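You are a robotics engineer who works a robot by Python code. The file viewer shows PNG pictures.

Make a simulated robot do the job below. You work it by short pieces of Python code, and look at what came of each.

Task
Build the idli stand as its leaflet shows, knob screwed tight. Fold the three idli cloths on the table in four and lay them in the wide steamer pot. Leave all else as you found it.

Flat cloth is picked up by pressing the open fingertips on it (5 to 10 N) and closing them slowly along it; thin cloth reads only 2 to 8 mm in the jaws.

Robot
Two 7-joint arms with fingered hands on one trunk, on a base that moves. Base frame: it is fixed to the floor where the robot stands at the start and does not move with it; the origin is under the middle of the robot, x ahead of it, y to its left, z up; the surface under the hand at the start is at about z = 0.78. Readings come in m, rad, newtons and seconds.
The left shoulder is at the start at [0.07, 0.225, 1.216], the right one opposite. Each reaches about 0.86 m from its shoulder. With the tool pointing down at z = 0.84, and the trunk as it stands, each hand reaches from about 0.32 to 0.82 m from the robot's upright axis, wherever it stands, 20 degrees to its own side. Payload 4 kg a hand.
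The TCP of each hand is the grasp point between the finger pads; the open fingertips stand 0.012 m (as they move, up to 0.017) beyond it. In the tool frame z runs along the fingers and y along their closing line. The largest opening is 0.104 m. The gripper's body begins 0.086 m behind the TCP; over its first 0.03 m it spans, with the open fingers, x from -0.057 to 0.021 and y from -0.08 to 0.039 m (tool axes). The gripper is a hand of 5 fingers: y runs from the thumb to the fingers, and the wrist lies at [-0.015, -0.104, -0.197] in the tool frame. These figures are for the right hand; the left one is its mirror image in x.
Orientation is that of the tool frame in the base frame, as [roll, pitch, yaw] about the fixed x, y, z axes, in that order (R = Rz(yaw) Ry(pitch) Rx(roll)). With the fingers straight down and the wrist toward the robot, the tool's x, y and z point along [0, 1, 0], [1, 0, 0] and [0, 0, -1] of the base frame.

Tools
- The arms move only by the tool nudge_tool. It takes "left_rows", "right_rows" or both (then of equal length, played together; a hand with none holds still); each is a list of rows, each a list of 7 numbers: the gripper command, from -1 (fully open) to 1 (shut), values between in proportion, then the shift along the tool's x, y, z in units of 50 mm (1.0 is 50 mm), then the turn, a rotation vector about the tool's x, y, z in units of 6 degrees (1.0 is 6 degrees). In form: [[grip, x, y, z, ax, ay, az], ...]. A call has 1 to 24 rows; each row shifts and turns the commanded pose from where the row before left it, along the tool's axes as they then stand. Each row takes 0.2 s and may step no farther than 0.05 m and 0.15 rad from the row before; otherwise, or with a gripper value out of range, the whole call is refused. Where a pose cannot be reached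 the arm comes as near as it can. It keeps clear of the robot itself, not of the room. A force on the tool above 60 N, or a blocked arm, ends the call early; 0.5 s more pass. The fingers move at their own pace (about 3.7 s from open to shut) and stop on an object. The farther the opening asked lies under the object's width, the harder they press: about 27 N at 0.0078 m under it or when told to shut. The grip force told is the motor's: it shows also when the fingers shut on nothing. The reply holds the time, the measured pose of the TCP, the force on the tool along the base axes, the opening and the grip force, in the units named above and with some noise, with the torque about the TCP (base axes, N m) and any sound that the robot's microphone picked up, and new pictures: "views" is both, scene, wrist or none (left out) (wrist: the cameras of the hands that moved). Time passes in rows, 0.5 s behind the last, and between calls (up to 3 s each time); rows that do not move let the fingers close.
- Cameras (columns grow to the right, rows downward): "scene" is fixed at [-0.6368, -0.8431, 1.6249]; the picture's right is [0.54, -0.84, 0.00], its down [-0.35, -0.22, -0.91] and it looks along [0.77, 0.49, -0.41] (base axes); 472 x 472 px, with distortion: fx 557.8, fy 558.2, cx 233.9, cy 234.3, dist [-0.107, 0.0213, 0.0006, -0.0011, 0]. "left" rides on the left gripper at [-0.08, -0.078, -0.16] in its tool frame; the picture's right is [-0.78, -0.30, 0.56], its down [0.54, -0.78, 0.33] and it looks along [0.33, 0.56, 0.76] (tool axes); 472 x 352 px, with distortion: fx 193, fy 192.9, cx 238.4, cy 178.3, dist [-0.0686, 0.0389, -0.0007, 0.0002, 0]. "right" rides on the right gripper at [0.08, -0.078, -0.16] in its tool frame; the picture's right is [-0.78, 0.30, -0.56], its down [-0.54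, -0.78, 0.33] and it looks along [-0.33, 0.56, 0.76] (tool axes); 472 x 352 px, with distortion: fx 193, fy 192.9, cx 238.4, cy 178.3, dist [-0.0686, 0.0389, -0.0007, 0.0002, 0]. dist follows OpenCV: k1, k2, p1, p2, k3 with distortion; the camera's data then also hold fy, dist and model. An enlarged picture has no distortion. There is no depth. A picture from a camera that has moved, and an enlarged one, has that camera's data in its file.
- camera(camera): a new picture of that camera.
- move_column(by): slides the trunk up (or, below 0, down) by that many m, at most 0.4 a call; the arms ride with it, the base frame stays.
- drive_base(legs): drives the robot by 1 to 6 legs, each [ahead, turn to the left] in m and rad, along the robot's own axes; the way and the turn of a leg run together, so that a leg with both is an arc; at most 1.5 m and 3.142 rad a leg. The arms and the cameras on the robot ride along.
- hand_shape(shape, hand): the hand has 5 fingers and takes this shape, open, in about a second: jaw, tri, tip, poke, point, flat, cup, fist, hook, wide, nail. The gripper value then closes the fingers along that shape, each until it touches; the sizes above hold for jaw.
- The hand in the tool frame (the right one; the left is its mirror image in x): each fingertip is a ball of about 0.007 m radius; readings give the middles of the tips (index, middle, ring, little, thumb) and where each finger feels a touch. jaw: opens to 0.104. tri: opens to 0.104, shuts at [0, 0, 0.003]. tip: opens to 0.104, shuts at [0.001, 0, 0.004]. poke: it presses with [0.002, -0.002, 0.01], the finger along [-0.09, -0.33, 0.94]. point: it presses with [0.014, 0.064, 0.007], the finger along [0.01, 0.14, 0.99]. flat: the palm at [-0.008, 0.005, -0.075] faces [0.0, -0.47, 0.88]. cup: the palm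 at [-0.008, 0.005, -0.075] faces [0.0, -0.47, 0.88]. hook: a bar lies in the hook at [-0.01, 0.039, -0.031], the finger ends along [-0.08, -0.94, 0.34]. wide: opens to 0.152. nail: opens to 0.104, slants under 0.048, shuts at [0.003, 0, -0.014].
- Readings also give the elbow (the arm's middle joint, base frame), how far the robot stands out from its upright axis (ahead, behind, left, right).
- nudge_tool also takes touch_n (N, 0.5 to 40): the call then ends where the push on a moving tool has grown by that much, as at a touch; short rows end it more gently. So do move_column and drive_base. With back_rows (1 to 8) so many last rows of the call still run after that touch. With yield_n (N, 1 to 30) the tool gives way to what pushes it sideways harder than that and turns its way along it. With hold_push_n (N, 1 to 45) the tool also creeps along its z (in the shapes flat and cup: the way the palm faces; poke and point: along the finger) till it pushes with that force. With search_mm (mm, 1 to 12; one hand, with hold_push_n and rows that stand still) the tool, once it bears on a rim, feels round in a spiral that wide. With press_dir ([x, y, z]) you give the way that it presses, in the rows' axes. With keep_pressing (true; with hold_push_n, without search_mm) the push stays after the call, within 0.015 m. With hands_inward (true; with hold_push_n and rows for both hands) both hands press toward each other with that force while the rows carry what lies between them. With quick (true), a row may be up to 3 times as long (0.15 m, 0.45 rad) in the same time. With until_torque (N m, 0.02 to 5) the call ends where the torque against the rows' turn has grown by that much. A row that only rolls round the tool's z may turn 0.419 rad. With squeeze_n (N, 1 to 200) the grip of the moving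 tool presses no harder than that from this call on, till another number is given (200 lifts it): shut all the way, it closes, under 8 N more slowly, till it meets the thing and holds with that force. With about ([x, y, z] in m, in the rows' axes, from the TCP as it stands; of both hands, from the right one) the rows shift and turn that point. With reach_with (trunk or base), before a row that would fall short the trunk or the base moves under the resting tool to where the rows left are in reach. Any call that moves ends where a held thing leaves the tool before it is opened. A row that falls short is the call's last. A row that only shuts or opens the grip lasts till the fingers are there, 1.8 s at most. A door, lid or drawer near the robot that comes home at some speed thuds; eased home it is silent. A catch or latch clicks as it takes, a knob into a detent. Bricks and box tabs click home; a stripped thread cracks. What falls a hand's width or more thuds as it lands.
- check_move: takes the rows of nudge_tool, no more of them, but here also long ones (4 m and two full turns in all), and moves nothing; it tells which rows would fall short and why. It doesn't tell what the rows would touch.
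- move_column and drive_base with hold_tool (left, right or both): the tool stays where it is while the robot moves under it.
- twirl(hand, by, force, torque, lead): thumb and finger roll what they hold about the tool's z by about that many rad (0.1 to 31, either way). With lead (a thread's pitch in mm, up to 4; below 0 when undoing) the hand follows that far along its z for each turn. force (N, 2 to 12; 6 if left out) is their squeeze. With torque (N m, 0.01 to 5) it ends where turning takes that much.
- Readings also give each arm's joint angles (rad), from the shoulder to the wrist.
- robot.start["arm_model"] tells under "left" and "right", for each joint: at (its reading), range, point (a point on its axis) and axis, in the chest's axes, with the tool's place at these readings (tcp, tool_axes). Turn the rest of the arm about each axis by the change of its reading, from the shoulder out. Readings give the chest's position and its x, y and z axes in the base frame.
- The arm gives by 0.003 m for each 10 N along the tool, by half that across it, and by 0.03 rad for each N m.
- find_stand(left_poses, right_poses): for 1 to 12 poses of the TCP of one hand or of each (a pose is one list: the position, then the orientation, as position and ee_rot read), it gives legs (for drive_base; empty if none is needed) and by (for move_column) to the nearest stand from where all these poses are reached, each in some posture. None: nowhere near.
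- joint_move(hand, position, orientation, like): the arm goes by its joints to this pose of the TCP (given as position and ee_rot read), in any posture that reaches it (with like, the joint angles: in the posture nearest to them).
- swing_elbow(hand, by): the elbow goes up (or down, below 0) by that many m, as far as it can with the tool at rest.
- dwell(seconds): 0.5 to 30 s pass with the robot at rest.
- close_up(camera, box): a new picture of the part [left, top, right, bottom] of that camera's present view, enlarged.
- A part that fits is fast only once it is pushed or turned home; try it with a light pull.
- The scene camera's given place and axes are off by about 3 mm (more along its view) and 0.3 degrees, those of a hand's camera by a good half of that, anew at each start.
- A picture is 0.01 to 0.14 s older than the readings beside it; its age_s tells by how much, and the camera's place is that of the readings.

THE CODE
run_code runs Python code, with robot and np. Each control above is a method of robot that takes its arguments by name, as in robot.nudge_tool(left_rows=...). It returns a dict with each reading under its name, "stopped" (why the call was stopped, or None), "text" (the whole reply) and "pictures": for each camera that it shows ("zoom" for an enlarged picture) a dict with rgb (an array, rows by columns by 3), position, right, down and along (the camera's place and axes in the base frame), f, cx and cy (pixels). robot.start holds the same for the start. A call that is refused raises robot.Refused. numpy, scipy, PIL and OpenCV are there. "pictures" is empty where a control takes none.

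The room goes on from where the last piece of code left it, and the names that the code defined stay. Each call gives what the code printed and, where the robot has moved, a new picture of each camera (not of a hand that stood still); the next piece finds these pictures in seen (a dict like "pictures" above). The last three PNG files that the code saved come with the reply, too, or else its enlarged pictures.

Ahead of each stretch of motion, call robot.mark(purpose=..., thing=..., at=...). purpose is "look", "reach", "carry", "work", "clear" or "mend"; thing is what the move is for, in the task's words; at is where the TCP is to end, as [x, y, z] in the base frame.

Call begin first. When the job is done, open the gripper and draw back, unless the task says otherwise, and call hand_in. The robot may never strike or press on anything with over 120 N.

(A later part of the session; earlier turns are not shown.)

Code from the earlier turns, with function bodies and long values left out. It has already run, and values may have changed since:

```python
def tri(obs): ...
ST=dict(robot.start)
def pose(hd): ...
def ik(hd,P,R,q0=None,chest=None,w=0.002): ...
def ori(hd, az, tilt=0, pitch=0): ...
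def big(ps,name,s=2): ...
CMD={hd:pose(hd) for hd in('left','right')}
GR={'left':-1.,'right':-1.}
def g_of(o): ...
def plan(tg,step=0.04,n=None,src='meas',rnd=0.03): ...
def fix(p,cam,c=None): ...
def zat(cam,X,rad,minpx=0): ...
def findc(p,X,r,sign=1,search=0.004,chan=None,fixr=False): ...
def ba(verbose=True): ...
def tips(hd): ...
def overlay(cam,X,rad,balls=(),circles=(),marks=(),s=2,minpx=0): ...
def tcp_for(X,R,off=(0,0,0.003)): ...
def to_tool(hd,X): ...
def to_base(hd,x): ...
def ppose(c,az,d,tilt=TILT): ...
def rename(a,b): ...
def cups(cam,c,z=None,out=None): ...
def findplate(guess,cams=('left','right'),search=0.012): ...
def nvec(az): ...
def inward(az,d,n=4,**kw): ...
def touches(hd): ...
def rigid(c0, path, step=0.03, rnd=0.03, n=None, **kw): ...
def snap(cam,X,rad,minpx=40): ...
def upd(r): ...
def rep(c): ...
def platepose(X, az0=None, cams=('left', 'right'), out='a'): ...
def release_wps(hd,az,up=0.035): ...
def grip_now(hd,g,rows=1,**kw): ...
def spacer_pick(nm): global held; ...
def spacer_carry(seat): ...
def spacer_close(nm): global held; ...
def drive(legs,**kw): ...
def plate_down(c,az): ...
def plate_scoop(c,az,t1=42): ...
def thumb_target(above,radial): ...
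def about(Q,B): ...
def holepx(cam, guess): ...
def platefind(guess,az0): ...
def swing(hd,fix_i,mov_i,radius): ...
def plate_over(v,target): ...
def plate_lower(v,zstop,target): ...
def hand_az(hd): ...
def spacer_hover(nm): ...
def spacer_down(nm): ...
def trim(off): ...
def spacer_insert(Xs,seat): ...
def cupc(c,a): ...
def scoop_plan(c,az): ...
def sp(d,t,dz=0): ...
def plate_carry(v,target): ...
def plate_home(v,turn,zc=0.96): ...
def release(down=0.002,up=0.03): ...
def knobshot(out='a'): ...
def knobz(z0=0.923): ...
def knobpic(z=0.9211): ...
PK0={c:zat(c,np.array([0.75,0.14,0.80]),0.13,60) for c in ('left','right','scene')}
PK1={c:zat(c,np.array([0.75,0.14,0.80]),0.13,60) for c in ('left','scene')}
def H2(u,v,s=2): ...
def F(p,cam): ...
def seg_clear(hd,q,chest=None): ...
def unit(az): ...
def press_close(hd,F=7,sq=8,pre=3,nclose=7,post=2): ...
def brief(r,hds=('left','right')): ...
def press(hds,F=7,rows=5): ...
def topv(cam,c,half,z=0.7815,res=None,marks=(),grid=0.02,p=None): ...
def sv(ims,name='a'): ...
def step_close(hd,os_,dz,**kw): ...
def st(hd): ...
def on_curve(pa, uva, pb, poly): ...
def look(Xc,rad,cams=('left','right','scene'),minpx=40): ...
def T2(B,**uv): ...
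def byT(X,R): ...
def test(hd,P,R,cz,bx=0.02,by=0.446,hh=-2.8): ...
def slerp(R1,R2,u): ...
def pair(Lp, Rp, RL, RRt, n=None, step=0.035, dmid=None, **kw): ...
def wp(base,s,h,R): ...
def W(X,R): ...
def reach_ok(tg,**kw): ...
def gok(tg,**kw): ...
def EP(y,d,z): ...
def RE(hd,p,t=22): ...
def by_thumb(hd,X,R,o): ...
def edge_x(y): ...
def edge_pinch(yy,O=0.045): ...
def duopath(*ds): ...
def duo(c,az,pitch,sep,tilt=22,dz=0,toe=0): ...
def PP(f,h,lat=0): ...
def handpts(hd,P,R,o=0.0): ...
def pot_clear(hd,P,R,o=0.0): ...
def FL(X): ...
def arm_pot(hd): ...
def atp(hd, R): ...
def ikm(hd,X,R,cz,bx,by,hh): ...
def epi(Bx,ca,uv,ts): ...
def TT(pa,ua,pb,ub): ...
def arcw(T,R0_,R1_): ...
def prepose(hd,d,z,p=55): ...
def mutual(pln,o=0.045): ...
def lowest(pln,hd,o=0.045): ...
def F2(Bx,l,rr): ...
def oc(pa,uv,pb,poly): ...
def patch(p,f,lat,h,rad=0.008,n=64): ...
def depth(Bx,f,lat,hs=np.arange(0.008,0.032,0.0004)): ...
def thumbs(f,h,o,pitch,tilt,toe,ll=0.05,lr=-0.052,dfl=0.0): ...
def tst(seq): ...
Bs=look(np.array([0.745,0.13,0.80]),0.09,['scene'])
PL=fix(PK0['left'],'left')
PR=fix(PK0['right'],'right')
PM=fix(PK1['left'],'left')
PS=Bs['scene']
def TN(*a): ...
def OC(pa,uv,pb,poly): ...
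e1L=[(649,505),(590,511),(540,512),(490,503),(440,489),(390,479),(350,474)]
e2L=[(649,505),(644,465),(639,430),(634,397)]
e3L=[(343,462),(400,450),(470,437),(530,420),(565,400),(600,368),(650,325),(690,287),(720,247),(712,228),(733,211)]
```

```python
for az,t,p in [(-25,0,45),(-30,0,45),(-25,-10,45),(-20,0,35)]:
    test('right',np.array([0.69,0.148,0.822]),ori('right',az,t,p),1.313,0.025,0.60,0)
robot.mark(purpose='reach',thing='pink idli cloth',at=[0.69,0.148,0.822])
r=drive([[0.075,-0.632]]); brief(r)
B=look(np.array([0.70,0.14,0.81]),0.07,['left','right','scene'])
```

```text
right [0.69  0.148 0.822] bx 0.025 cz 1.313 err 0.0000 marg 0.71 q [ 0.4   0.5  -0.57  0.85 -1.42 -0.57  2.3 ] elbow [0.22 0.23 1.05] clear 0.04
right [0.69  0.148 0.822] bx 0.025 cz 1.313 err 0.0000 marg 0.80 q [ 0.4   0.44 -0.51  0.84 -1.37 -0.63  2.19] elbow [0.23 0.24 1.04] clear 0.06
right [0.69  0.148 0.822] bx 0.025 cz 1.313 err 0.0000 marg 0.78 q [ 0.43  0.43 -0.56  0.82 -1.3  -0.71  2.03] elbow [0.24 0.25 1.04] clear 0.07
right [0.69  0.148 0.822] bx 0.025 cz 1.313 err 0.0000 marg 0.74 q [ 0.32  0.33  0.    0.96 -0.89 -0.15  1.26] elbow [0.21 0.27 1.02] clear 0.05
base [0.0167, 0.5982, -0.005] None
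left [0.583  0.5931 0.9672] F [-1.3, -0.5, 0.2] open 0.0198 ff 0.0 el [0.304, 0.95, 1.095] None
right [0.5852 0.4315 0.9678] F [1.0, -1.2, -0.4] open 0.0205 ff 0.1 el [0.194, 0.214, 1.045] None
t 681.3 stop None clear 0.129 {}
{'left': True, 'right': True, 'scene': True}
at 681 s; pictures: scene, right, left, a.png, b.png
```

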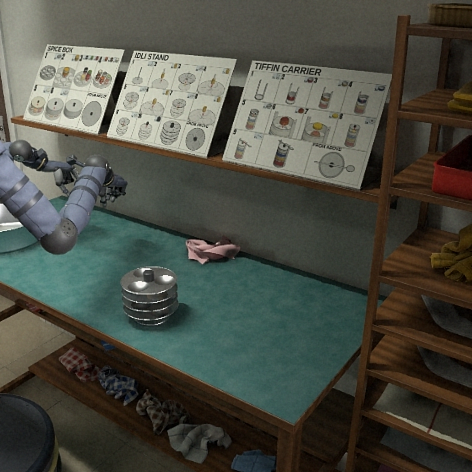

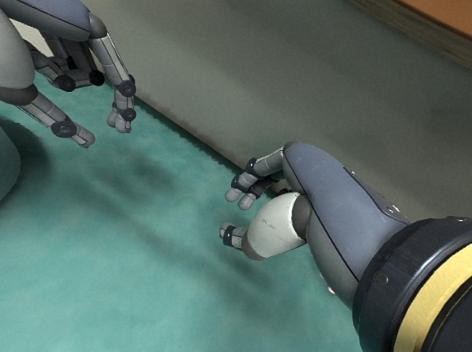

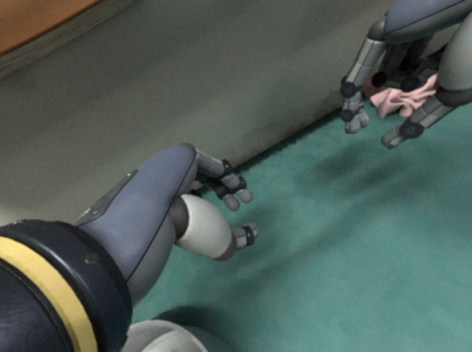

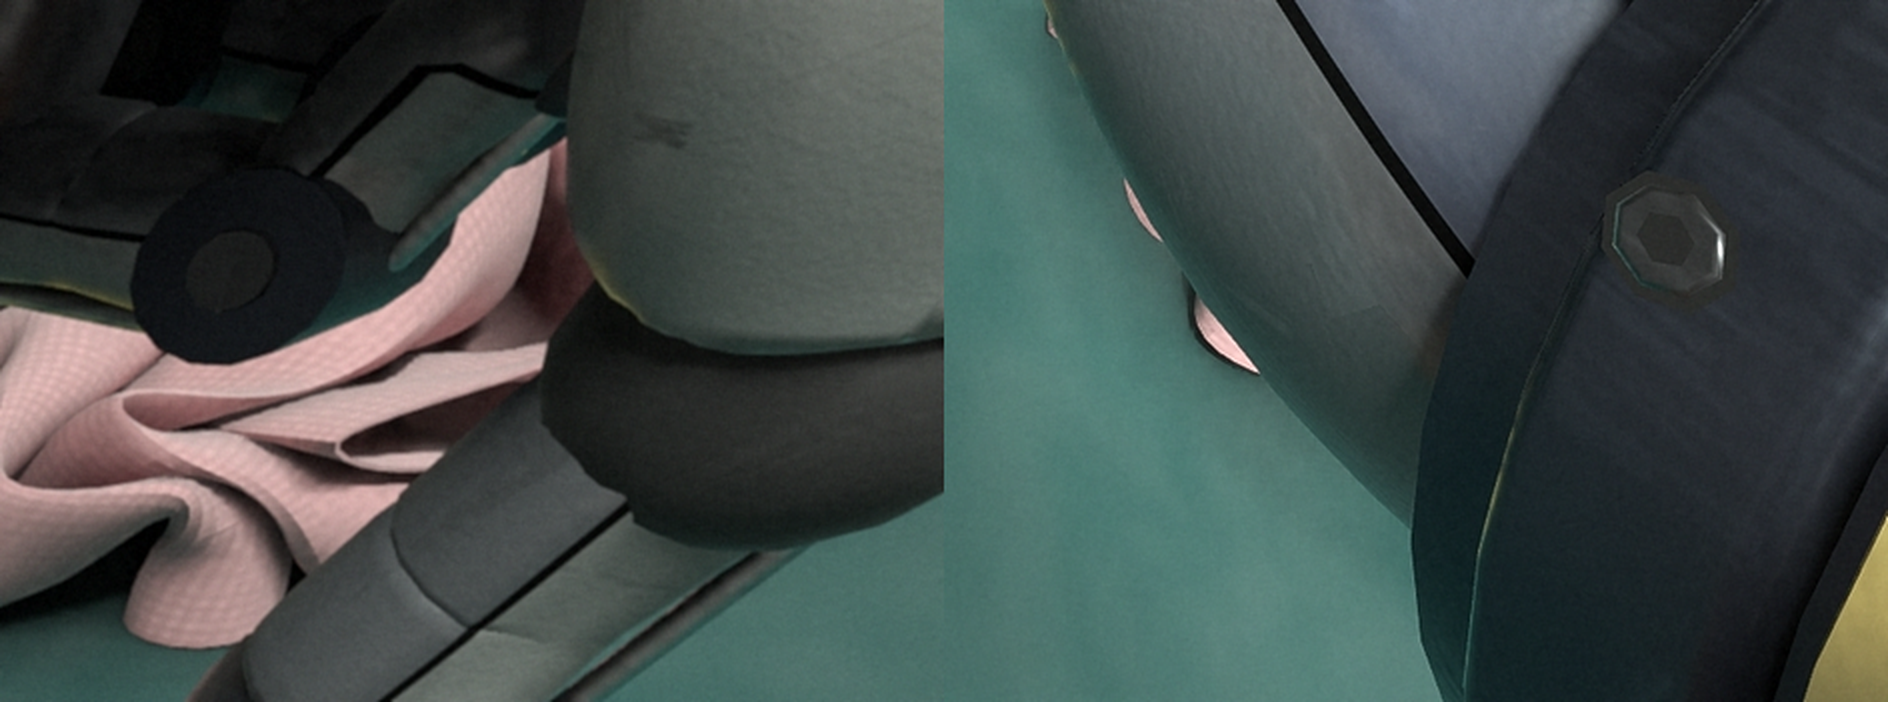

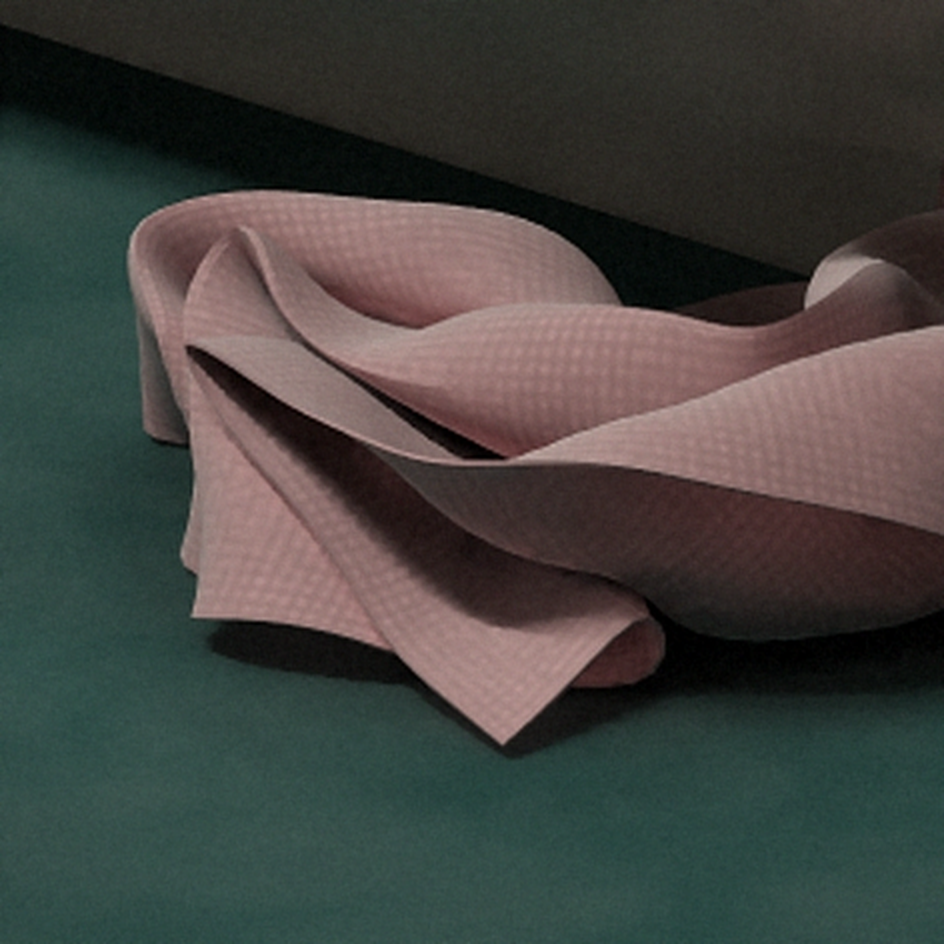

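```python
RR=ori('right',-28,-3,50); O=0.026
XP=np.array([0.693,0.148,0.819])
pre=XP-0.05*RR[:,2]+np.array([0,0,-0.008])
tg={'right':[W([0.615,0.28,0.925],ori('right',-18,3,32)),W(pre,RR)]}
pln,n=plan(tg,0.035); q=np.array(ST['right_joint angles'])
for P,R in pln['right'][2][::2]+pln['right'][2][-1:]:
    q,e1,e2=ik('right',P,R,q); A,ra=handpts('right',P,R,O); print(P.round(3),q.round(2),'clear %.3f'%seg_clear('right',q),'low %.3f'%(A[:,2]-ra).min())
r=gok(tg,grip={'right':g_of(O)},step=0.035); brief(r,('right',))
B=look(np.array([0.69,0.145,0.812]),0.05,['right','scene','left'])
```

```text
[0.586 0.425 0.966] [ 0.3   0.53 -0.36  1.85  0.61 -1.03  0.37] clear 0.130 low 0.950
[0.592 0.397 0.958] [ 0.22  0.52 -0.31  1.87  0.45 -0.97  0.43] clear 0.138 low 0.941
[0.6   0.354 0.947] [ 0.12  0.46 -0.23  1.87  0.19 -0.88  0.51] clear 0.143 low 0.928
[0.608 0.311 0.936] [ 0.05  0.36 -0.13  1.83 -0.09 -0.77  0.58] clear 0.147 low 0.914
[0.62  0.265 0.916] [ 0.03  0.21 -0.01  1.7  -0.39 -0.58  0.67] clear 0.141 low 0.892
[0.641 0.212 0.877] [ 0.15 -0.08  0.37  1.4  -0.73 -0.14  0.6 ] clear 0.119 low 0.851
[0.655 0.178 0.851] [ 0.34 -0.2   0.76  1.13 -0.72  0.23  0.28] clear 0.109 low 0.824
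[0.659 0.169 0.845] [ 0.39 -0.19  0.83  1.05 -0.7   0.31  0.21] clear 0.107 low 0.818
right [0.6583 0.1697 0.8458] F [1.0, -1.2, 1.4] open 0.0251 ff 0.1 el [0.175, 0.312, 1.0] None
t 684.8 stop None clear 0.093 {}
{'right': True, 'scene': True, 'left': True}
at 685 s; pictures: scene, right, a.png, b.png
```

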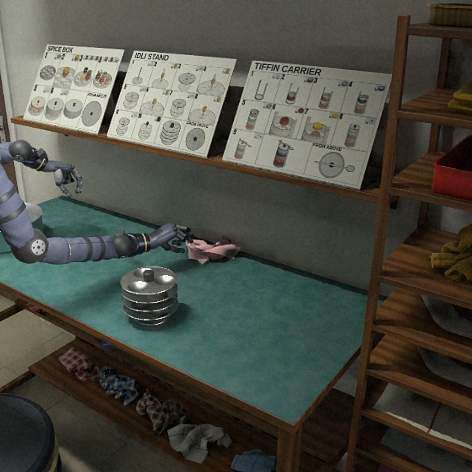

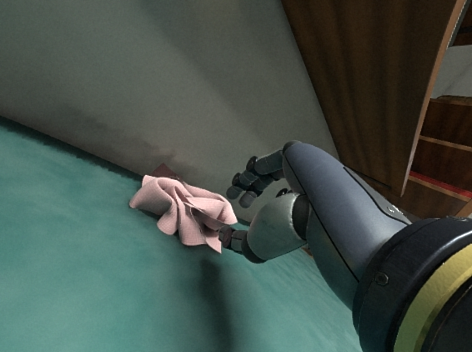

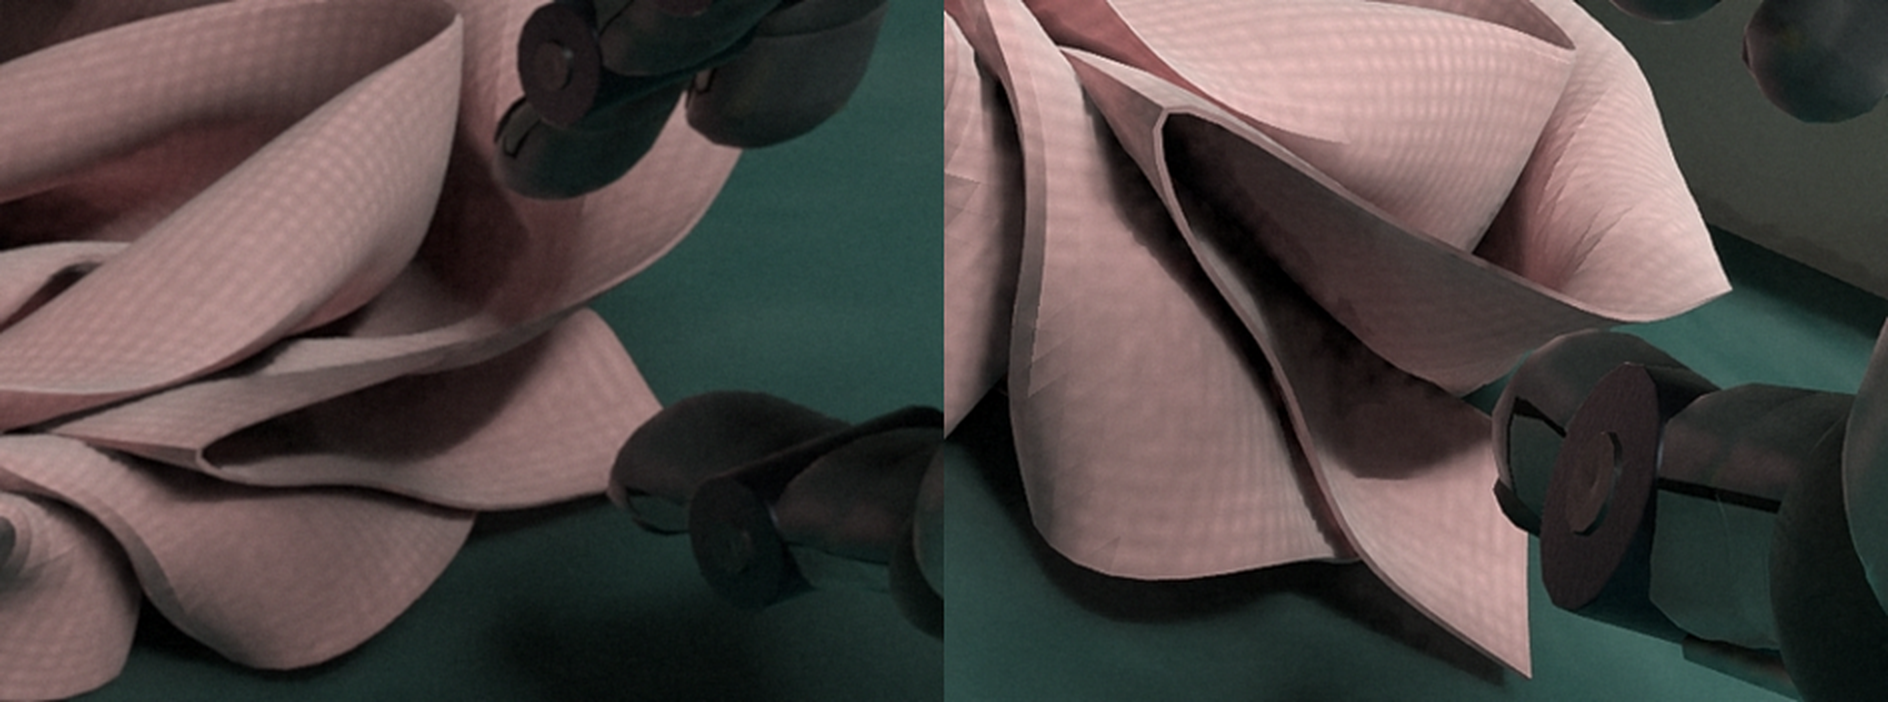

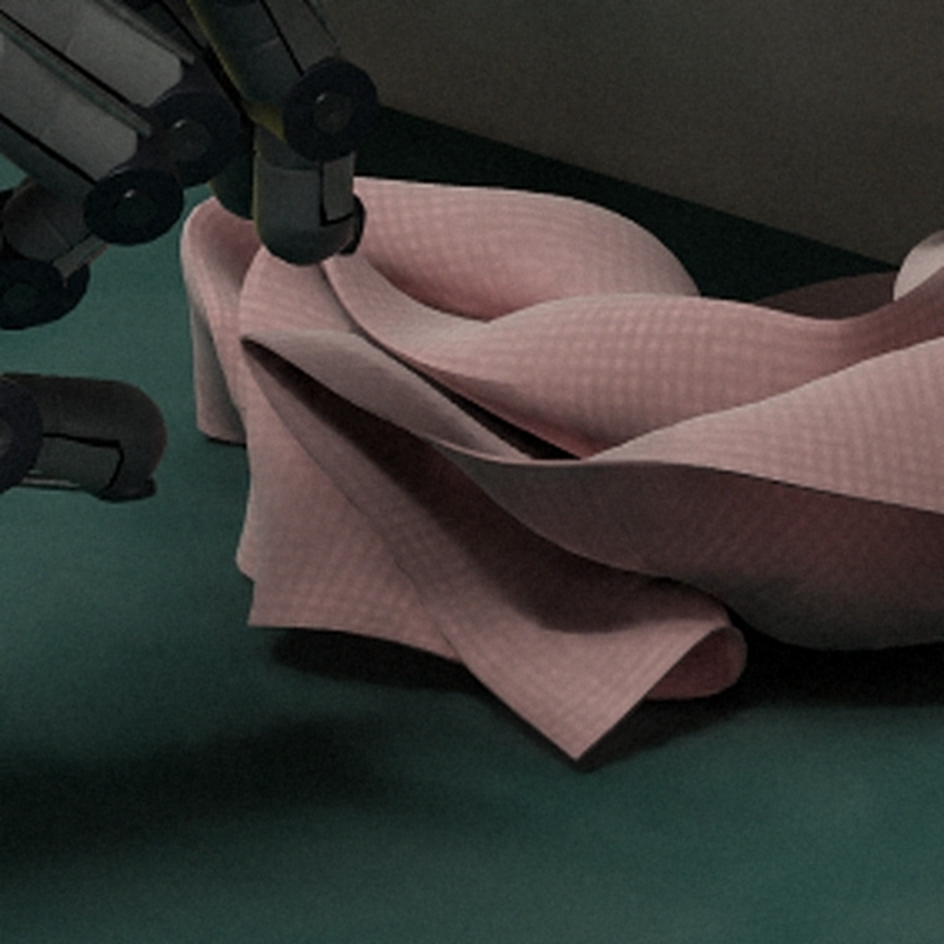

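```python
print('K1',T2(B,right=(586,678),scene=(577,760)))
upS=[(577,760),(520,714),(465,665),(435,620),(400,562),(350,500),(300,440),(265,385),(242,340)]
for uv in [(540,650),(490,615),(440,580),(400,535),(365,460),(330,370),(280,290),(225,200)]: print('up',OC(B['right'],uv,B['scene'],upS))
lipS=[(242,340),(290,365),(340,395),(400,428),(460,451),(520,460),(600,462),(680,464),(780,481),(940,510)]
for uv in [(250,112),(330,145),(420,200),(520,252),(620,300),(700,321),(770,298)]: print('lip',OC(B['right'],uv,B['scene'],lipS))
print('roof back',OC(B['left'],(295,340),B['scene'],[(350,335),(400,370),(460,410),(530,455)]),OC(B['left'],(200,388),B['scene'],[(300,335),(350,335),(400,370),(460,410),(530,455)]))
print(tips('right'))
```

```text
K1 (array([0.6739, 0.1148, 0.7833]), [[-0.1, 0.4], [0.1, -0.2]])
up (array([0.676 , 0.1221, 0.7845]), 0.1)
up (array([0.6784, 0.13  , 0.7861]), 0.3)
up (array([0.6807, 0.1375, 0.7876]), 0.2)
up (array([0.6834, 0.1438, 0.79  ]), 0.2)
up (array([0.6862, 0.1519, 0.7956]), 0.3)
up (array([0.6881, 0.1621, 0.8031]), 0.0)
up (array([0.6905, 0.1718, 0.8083]), 0.1)
up (array([0.6939, 0.1811, 0.8135]), 0.2)
lip (array([0.6935, 0.1856, 0.8223]), 3.0)
lip (array([0.6884, 0.1804, 0.8241]), 0.1)
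lip (array([0.6866, 0.1686, 0.8228]), 0.1)
lip (array([0.7044, 0.1295, 0.8126]), 0.1)
lip (array([0.6874, 0.1332, 0.819 ]), 0.1)
lip (array([0.6794, 0.1313, 0.8233]), 0.1)
lip (array([0.6648, 0.1467, 0.8346]), 0.2)
roof back (array([0.6978, 0.1696, 0.8252]), 2.3) (array([0.7166, 0.1529, 0.8024]), 0.1)
[[0.6762 0.1701 0.8586]
 [0.6679 0.1541 0.8592]
 [0.6048 0.1733 0.8773]
 [0.5952 0.1661 0.8808]
 [0.6482 0.175  0.8278]]
at 685 s; pictures: none, as the robot has not moved
```

```python
XP=np.array([0.6925,0.1435,0.818]); O=0.018
u=unit(-28)
r=gok({'right':[W(XP-0.026*u+[0,0,0.003],RR),W(XP,RR)]},grip={'right':g_of(O)},step=0.012,rnd=0.01); brief(r,('right',)); print(tips('right'))
B=look(np.array([0.69,0.145,0.815]),0.04,['right','scene','left'])
```

```text
right [0.6899 0.1437 0.8201] F [1.0, -2.0, 0.5] open 0.0191 ff 0.0 el [0.234, 0.288, 1.03] None
t 686.3 stop None clear 0.076 {}
[[0.7057 0.1452 0.8282]
 [0.6968 0.1297 0.8304]
 [0.638  0.1461 0.8513]
 [0.6267 0.1397 0.8556]
 [0.6822 0.1477 0.8051]]
{'right': True, 'scene': True, 'left': True}
at 686 s; pictures: scene, right, a.png, b.png
```

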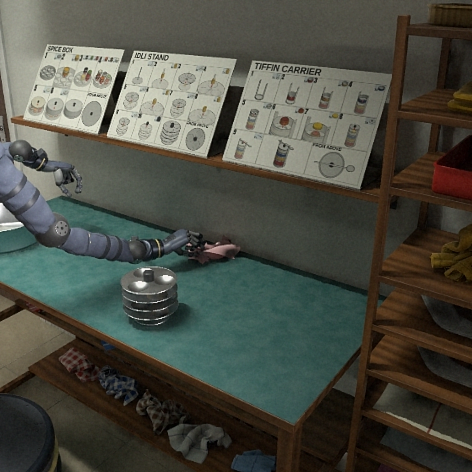

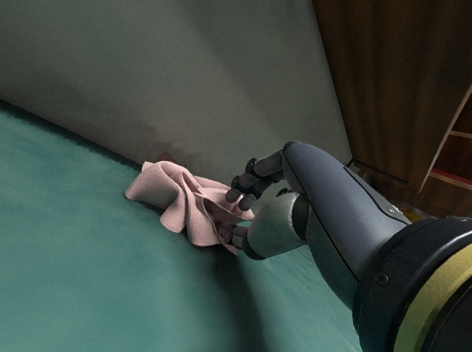

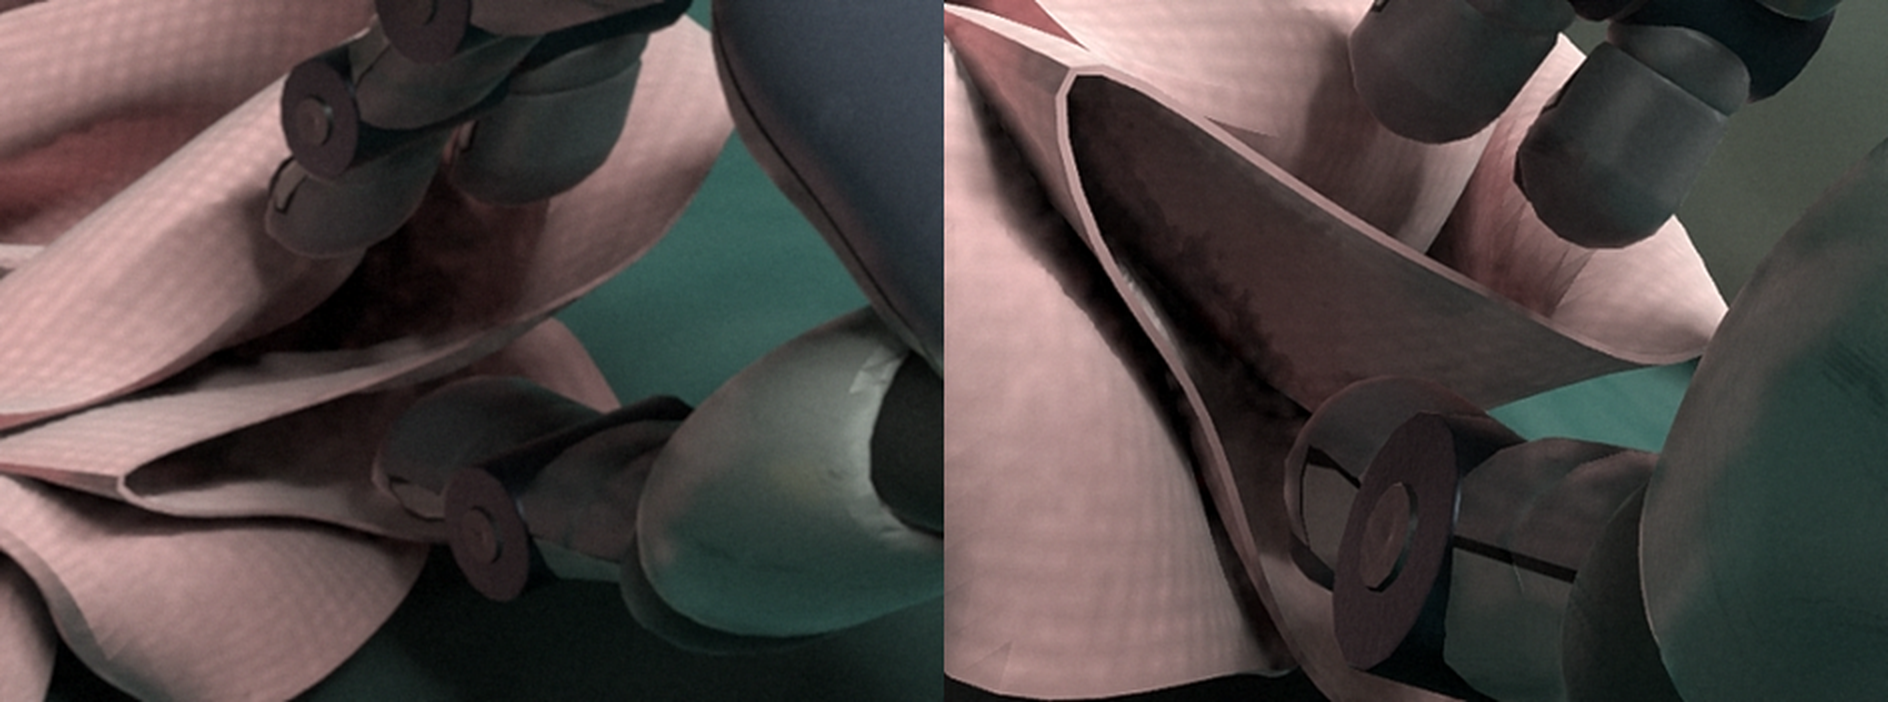

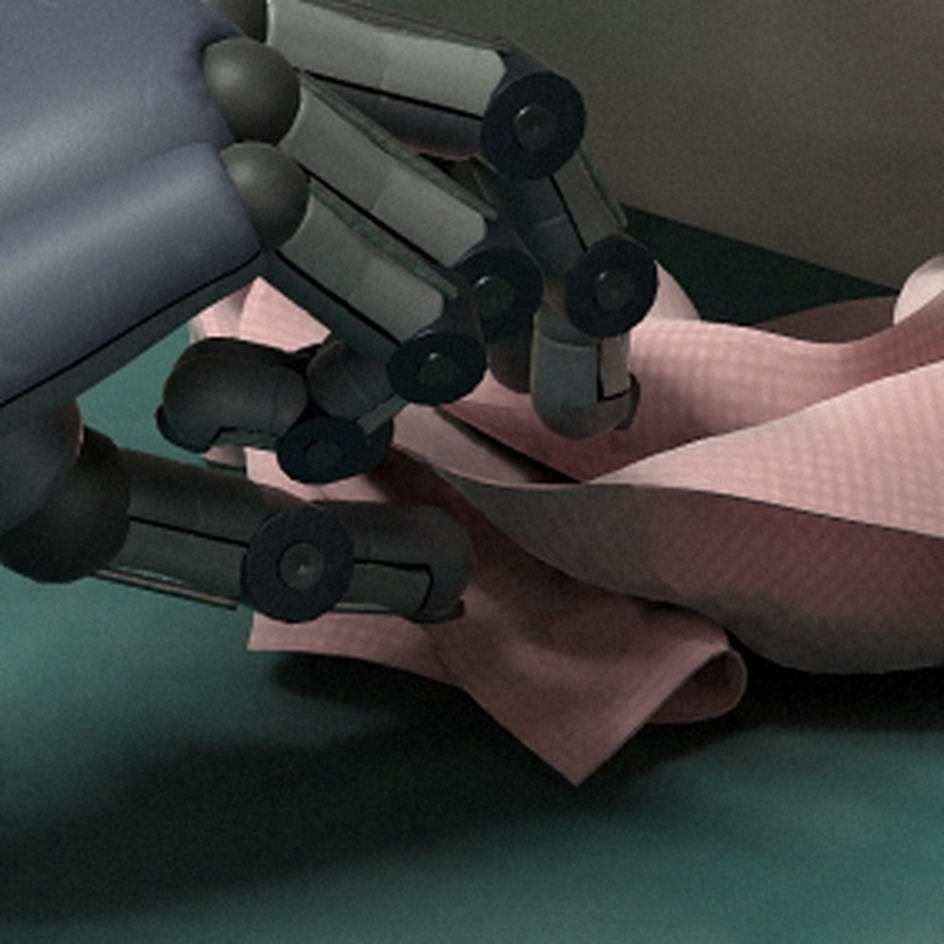

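```python
robot.mark(purpose='work',thing='pink idli cloth (pinch its edge)',at=[0.693,0.142,0.819])
r=upd(robot.nudge_tool(right_rows=[[1,0,-0.03,0.06,0,0,0]]+[[1,0,0,0,0,0,0]]*4,views='none',squeeze_n=10)); GR['right']=1.0; CMD['right']=pose('right'); brief(r,('right',))
robot.mark(purpose='carry',thing='pink idli cloth (away from the wall)',at=[0.55,0.42,1.06])
tg={'right':[W([0.68,0.165,0.875],ori('right',-25,0,42))]}
r=gok(tg,step=0.02); brief(r,('right',))
B=look(np.array([0.69,0.15,0.84]),0.09,['right','scene','left'])
```

```text
right [0.6913 0.1434 0.8172] F [-0.5, -3.7, -0.6] open 0.0 ff 8.3 el [0.239, 0.288, 1.033] None
t 687.8 stop None clear 0.076 {'left_mean force': [-0.68, -0.72, 0.4], 'right_mean force': [-0.6, -3.61, -0.58]}
right [0.6786 0.1666 0.8765] F [1.0, -4.2, 0.4] open 0.0 ff 9.6 el [0.181, 0.297, 1.006] None
t 689.9 stop None clear 0.082 {}
{'right': True, 'scene': True, 'left': True}
at 690 s; pictures: scene, right, a.png, b.png
```

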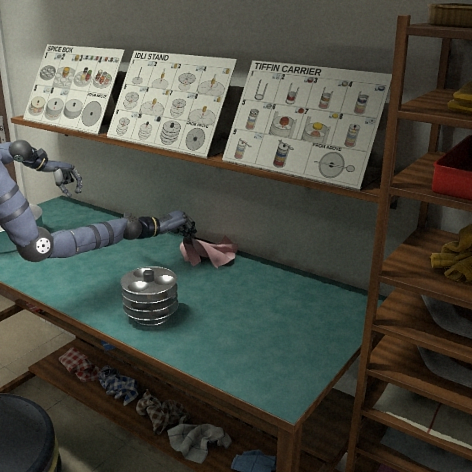

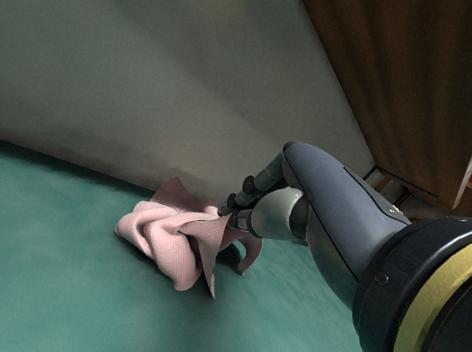

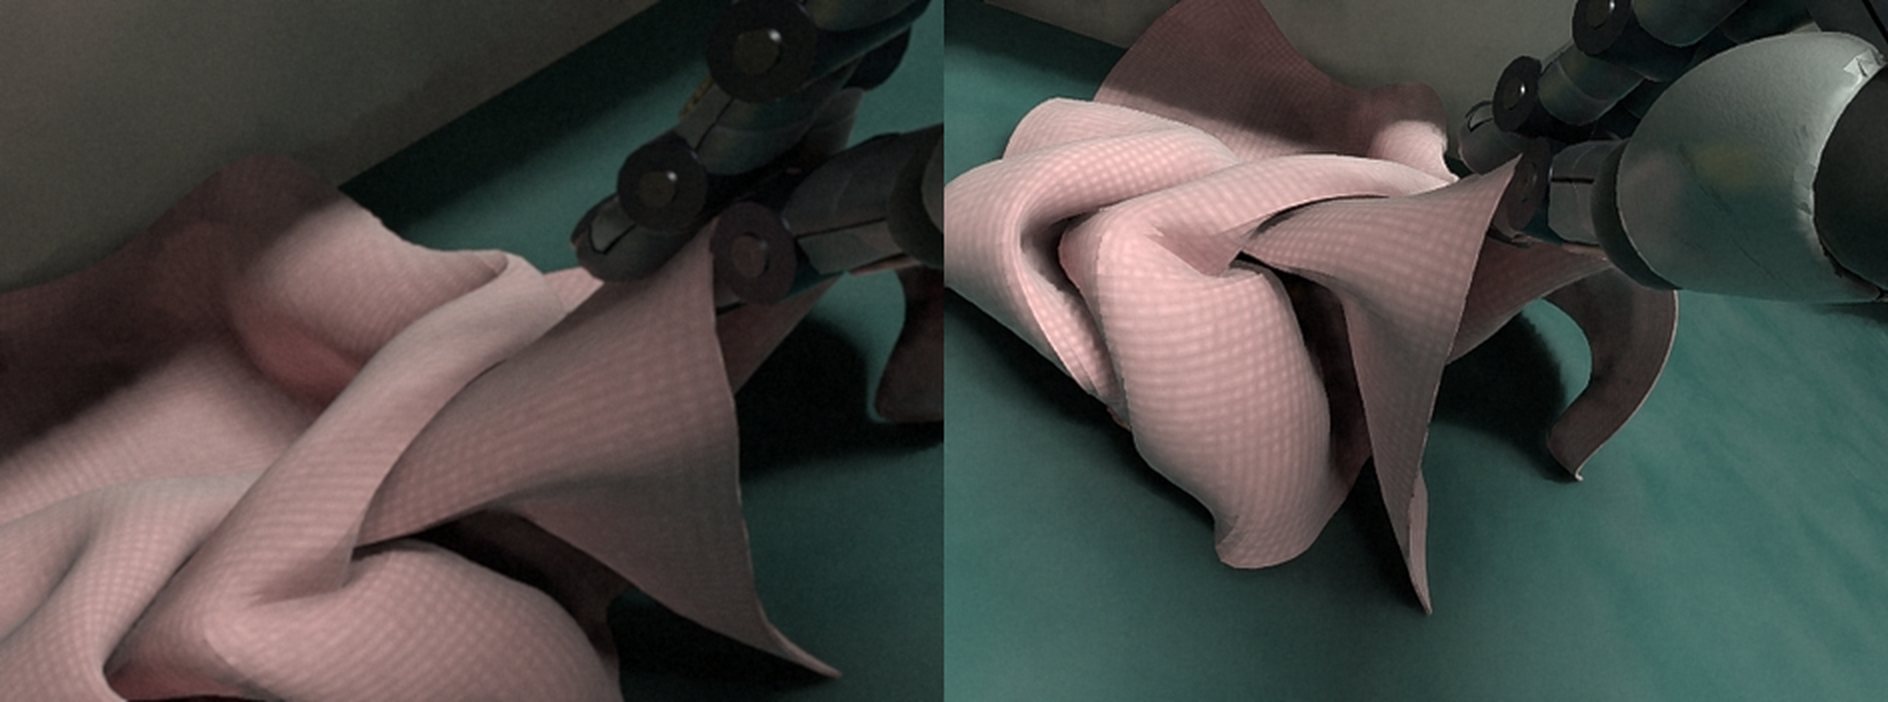

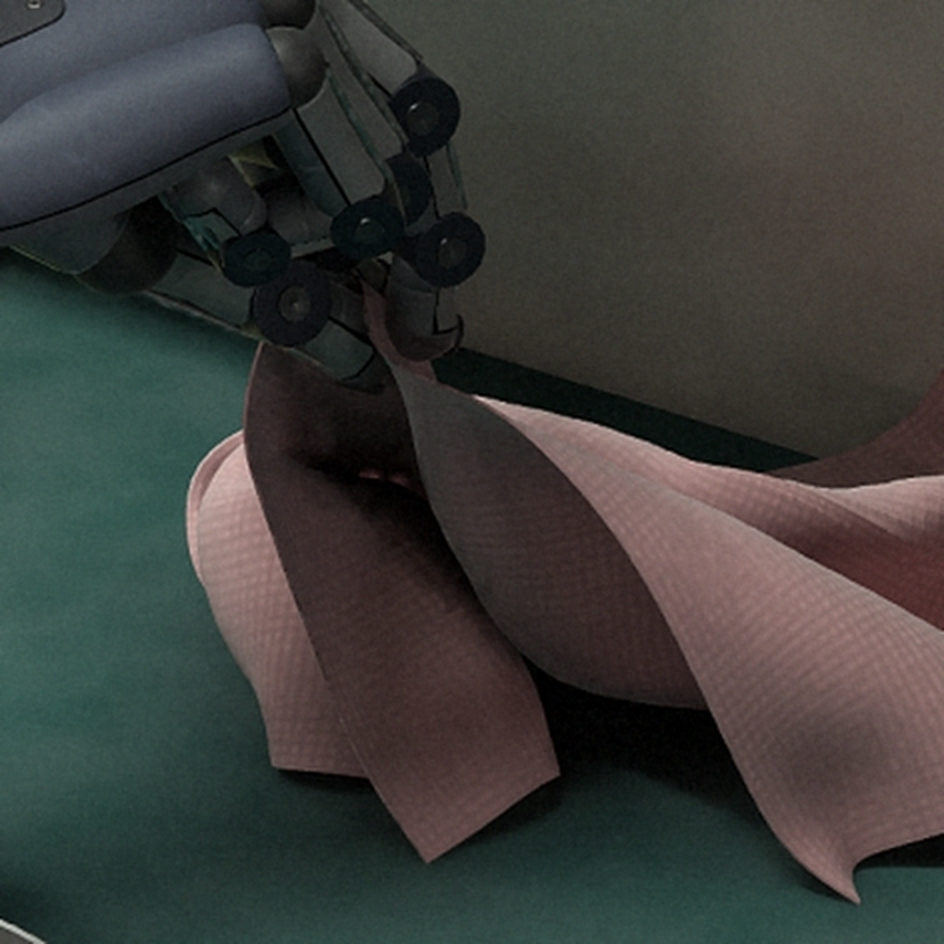

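```python
tg={'right':[W([0.615,0.29,0.97],ori('right',-12,3,25)),W([0.555,0.42,1.07],ori('right',8,8,3))],
    'left':[W([0.44,0.57,0.985],ori('left',-55,-15,10))]}
pln,n=plan(tg,0.035); print(mutual(pln,0.02).min())
q=np.array(ST['right_joint angles']); cl=[]
for P,R in pln['right'][2]:
    q,e1,e2=ik('right',P,R,q); cl.append(seg_clear('right',q))
print(np.round(cl,3))
r=gok(tg,step=0.035); brief(r)
r=drive([[-0.18,0.0]]); brief(r)
Pr=pose('right')[0]
B=look(Pr-[0,0,0.13],0.16,['right','scene','left'])
```

```text
0.125
[0.083 0.086 0.095 0.107 0.121 0.132 0.14  0.138 0.135 0.133 0.133 0.134 0.135]
left [0.4394 0.57   0.9883] F [-0.1, -0.5, -1.2] open 0.0198 ff 0.1 el [0.318, 0.969, 1.122] None
right [0.5534 0.419  1.0731] F [1.2, -1.3, 0.3] open 0.0 ff 10.0 el [0.249, 0.185, 1.097] None
t 693.1 stop None clear 0.136 {}
base [-0.1635, 0.6037, -0.005] None
left [0.2585 0.5708 0.9864] F [-1.8, -0.1, -1.0] open 0.0198 ff 0.1 el [0.134, 0.97, 1.122] None
right [0.3733 0.4193 1.0712] F [0.4, -1.6, -2.3] open 0.0 ff 10.3 el [0.065, 0.186, 1.097] None
t 695.1 stop None clear 0.230 {}
{'right': True, 'scene': True, 'left': True}
at 698 s; pictures: scene, right, left, a.png, b.png
```

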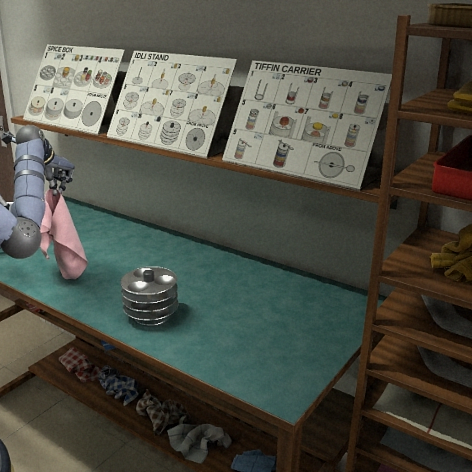

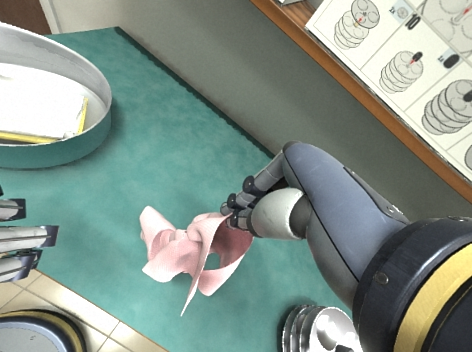

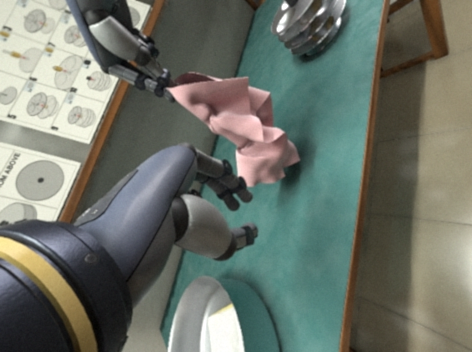

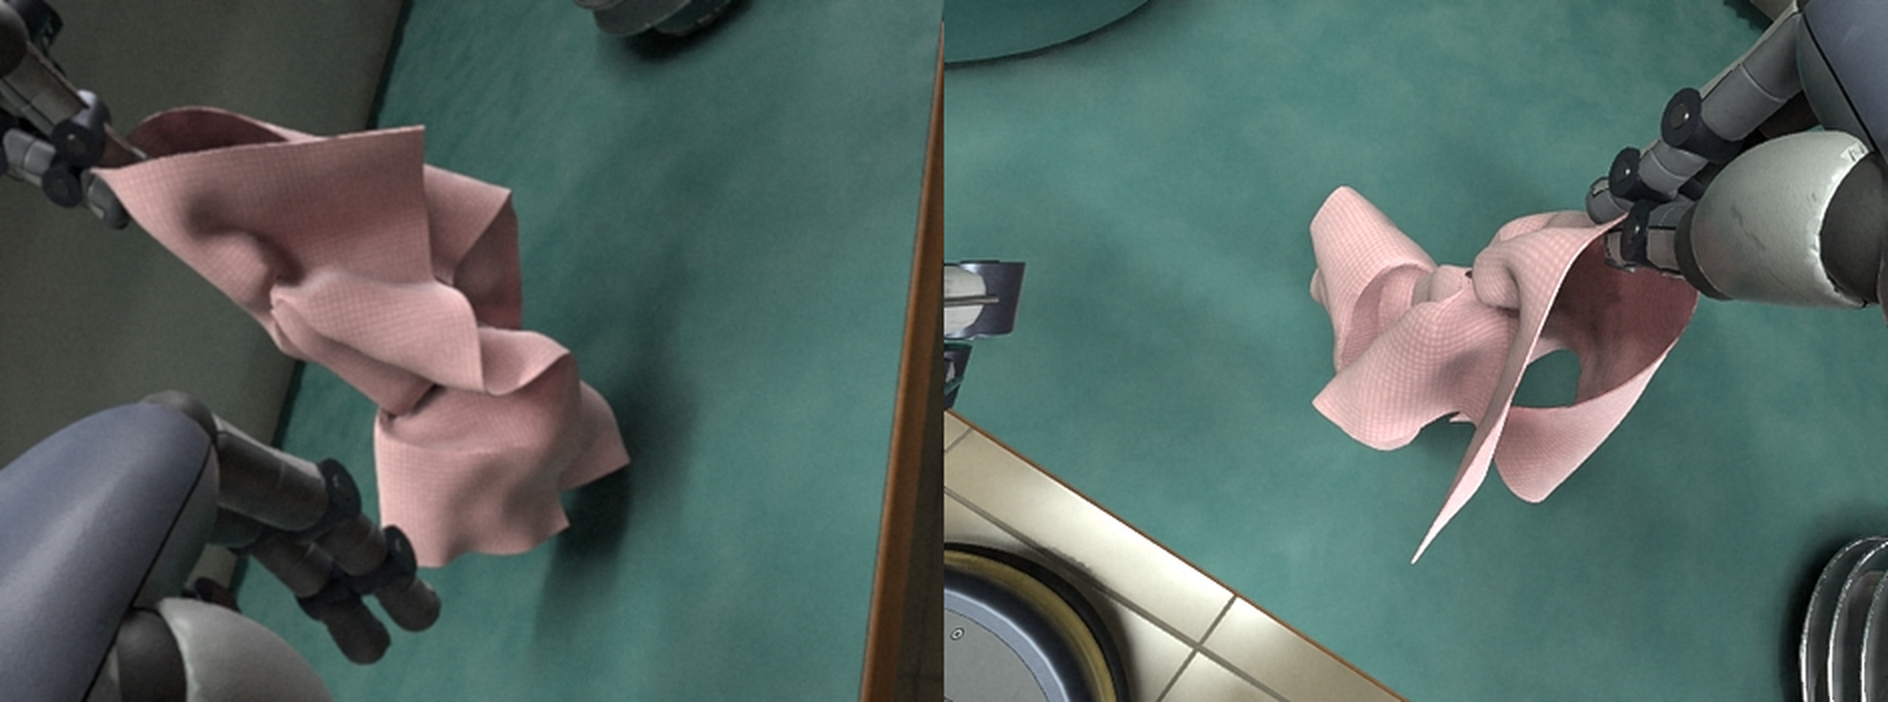

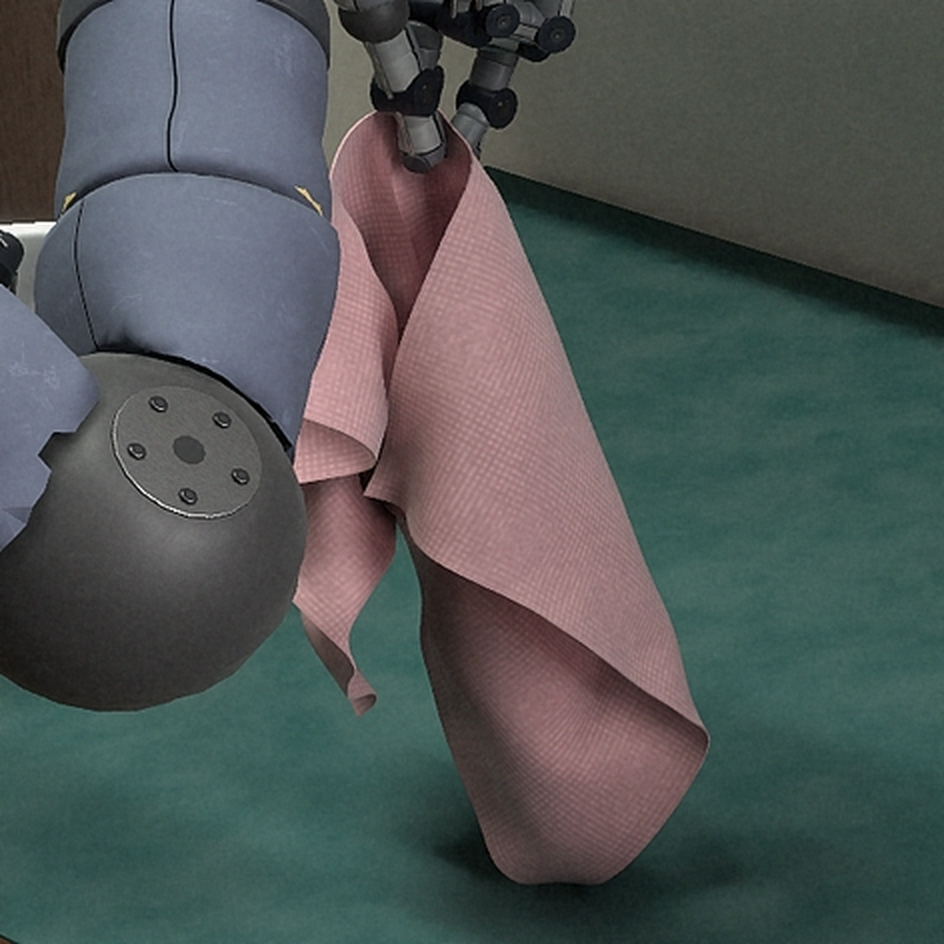

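```python
K1,res=T2(B,left=(424,127),right=(469,564)); print('K1',K1,res)
eR=[(469,564),(500,520),(535,470),(560,420),(580,360),(603,300),(630,250),(660,226)]
for uv in [(380,131),(320,139),(250,146),(170,160)]: print('top edge',OC(B['left'],uv,B['right'],eR))
sR=[(469,564),(490,520),(515,470),(535,420),(552,375)]
for uv in [(424,160),(427,200),(431,245),(436,278)]: print('side edge',OC(B['left'],uv,B['right'],sR))
print('K2?',T2(B,left=(512,188),scene=(366,496)),T2(B,right=(553,470),scene=(366,496)))
B2=look(K1+[0.015,0,0],0.05,['left','right'])
```

```text
K1 [0.2733 0.4123 1.0104] [[-2.7, 6.1], [1.6, 7.4]]
top edge (array([0.2754, 0.417 , 1.0226]), 1.6)
top edge (array([0.2925, 0.4175, 1.0333]), 0.1)
top edge (array([0.3105, 0.4201, 1.0479]), 0.1)
top edge (array([0.3281, 0.4281, 1.0657]), 0.3)
side edge (array([0.2769, 0.4141, 1.0048]), 0.2)
side edge (array([0.2924, 0.412 , 0.991 ]), 0.1)
side edge (array([0.3124, 0.4099, 0.9726]), 0.1)
side edge (array([0.3283, 0.4088, 0.9567]), 0.2)
K2? (array([0.2933, 0.387 , 0.9641]), [[-8.9, -1.9], [-3.8, 9.3]]) (array([0.3084, 0.3962, 0.9643]), [[-4.1, 2.7], [4.6, -1.8]])
{'left': True, 'right': True}
at 698 s; pictures: a.png
```

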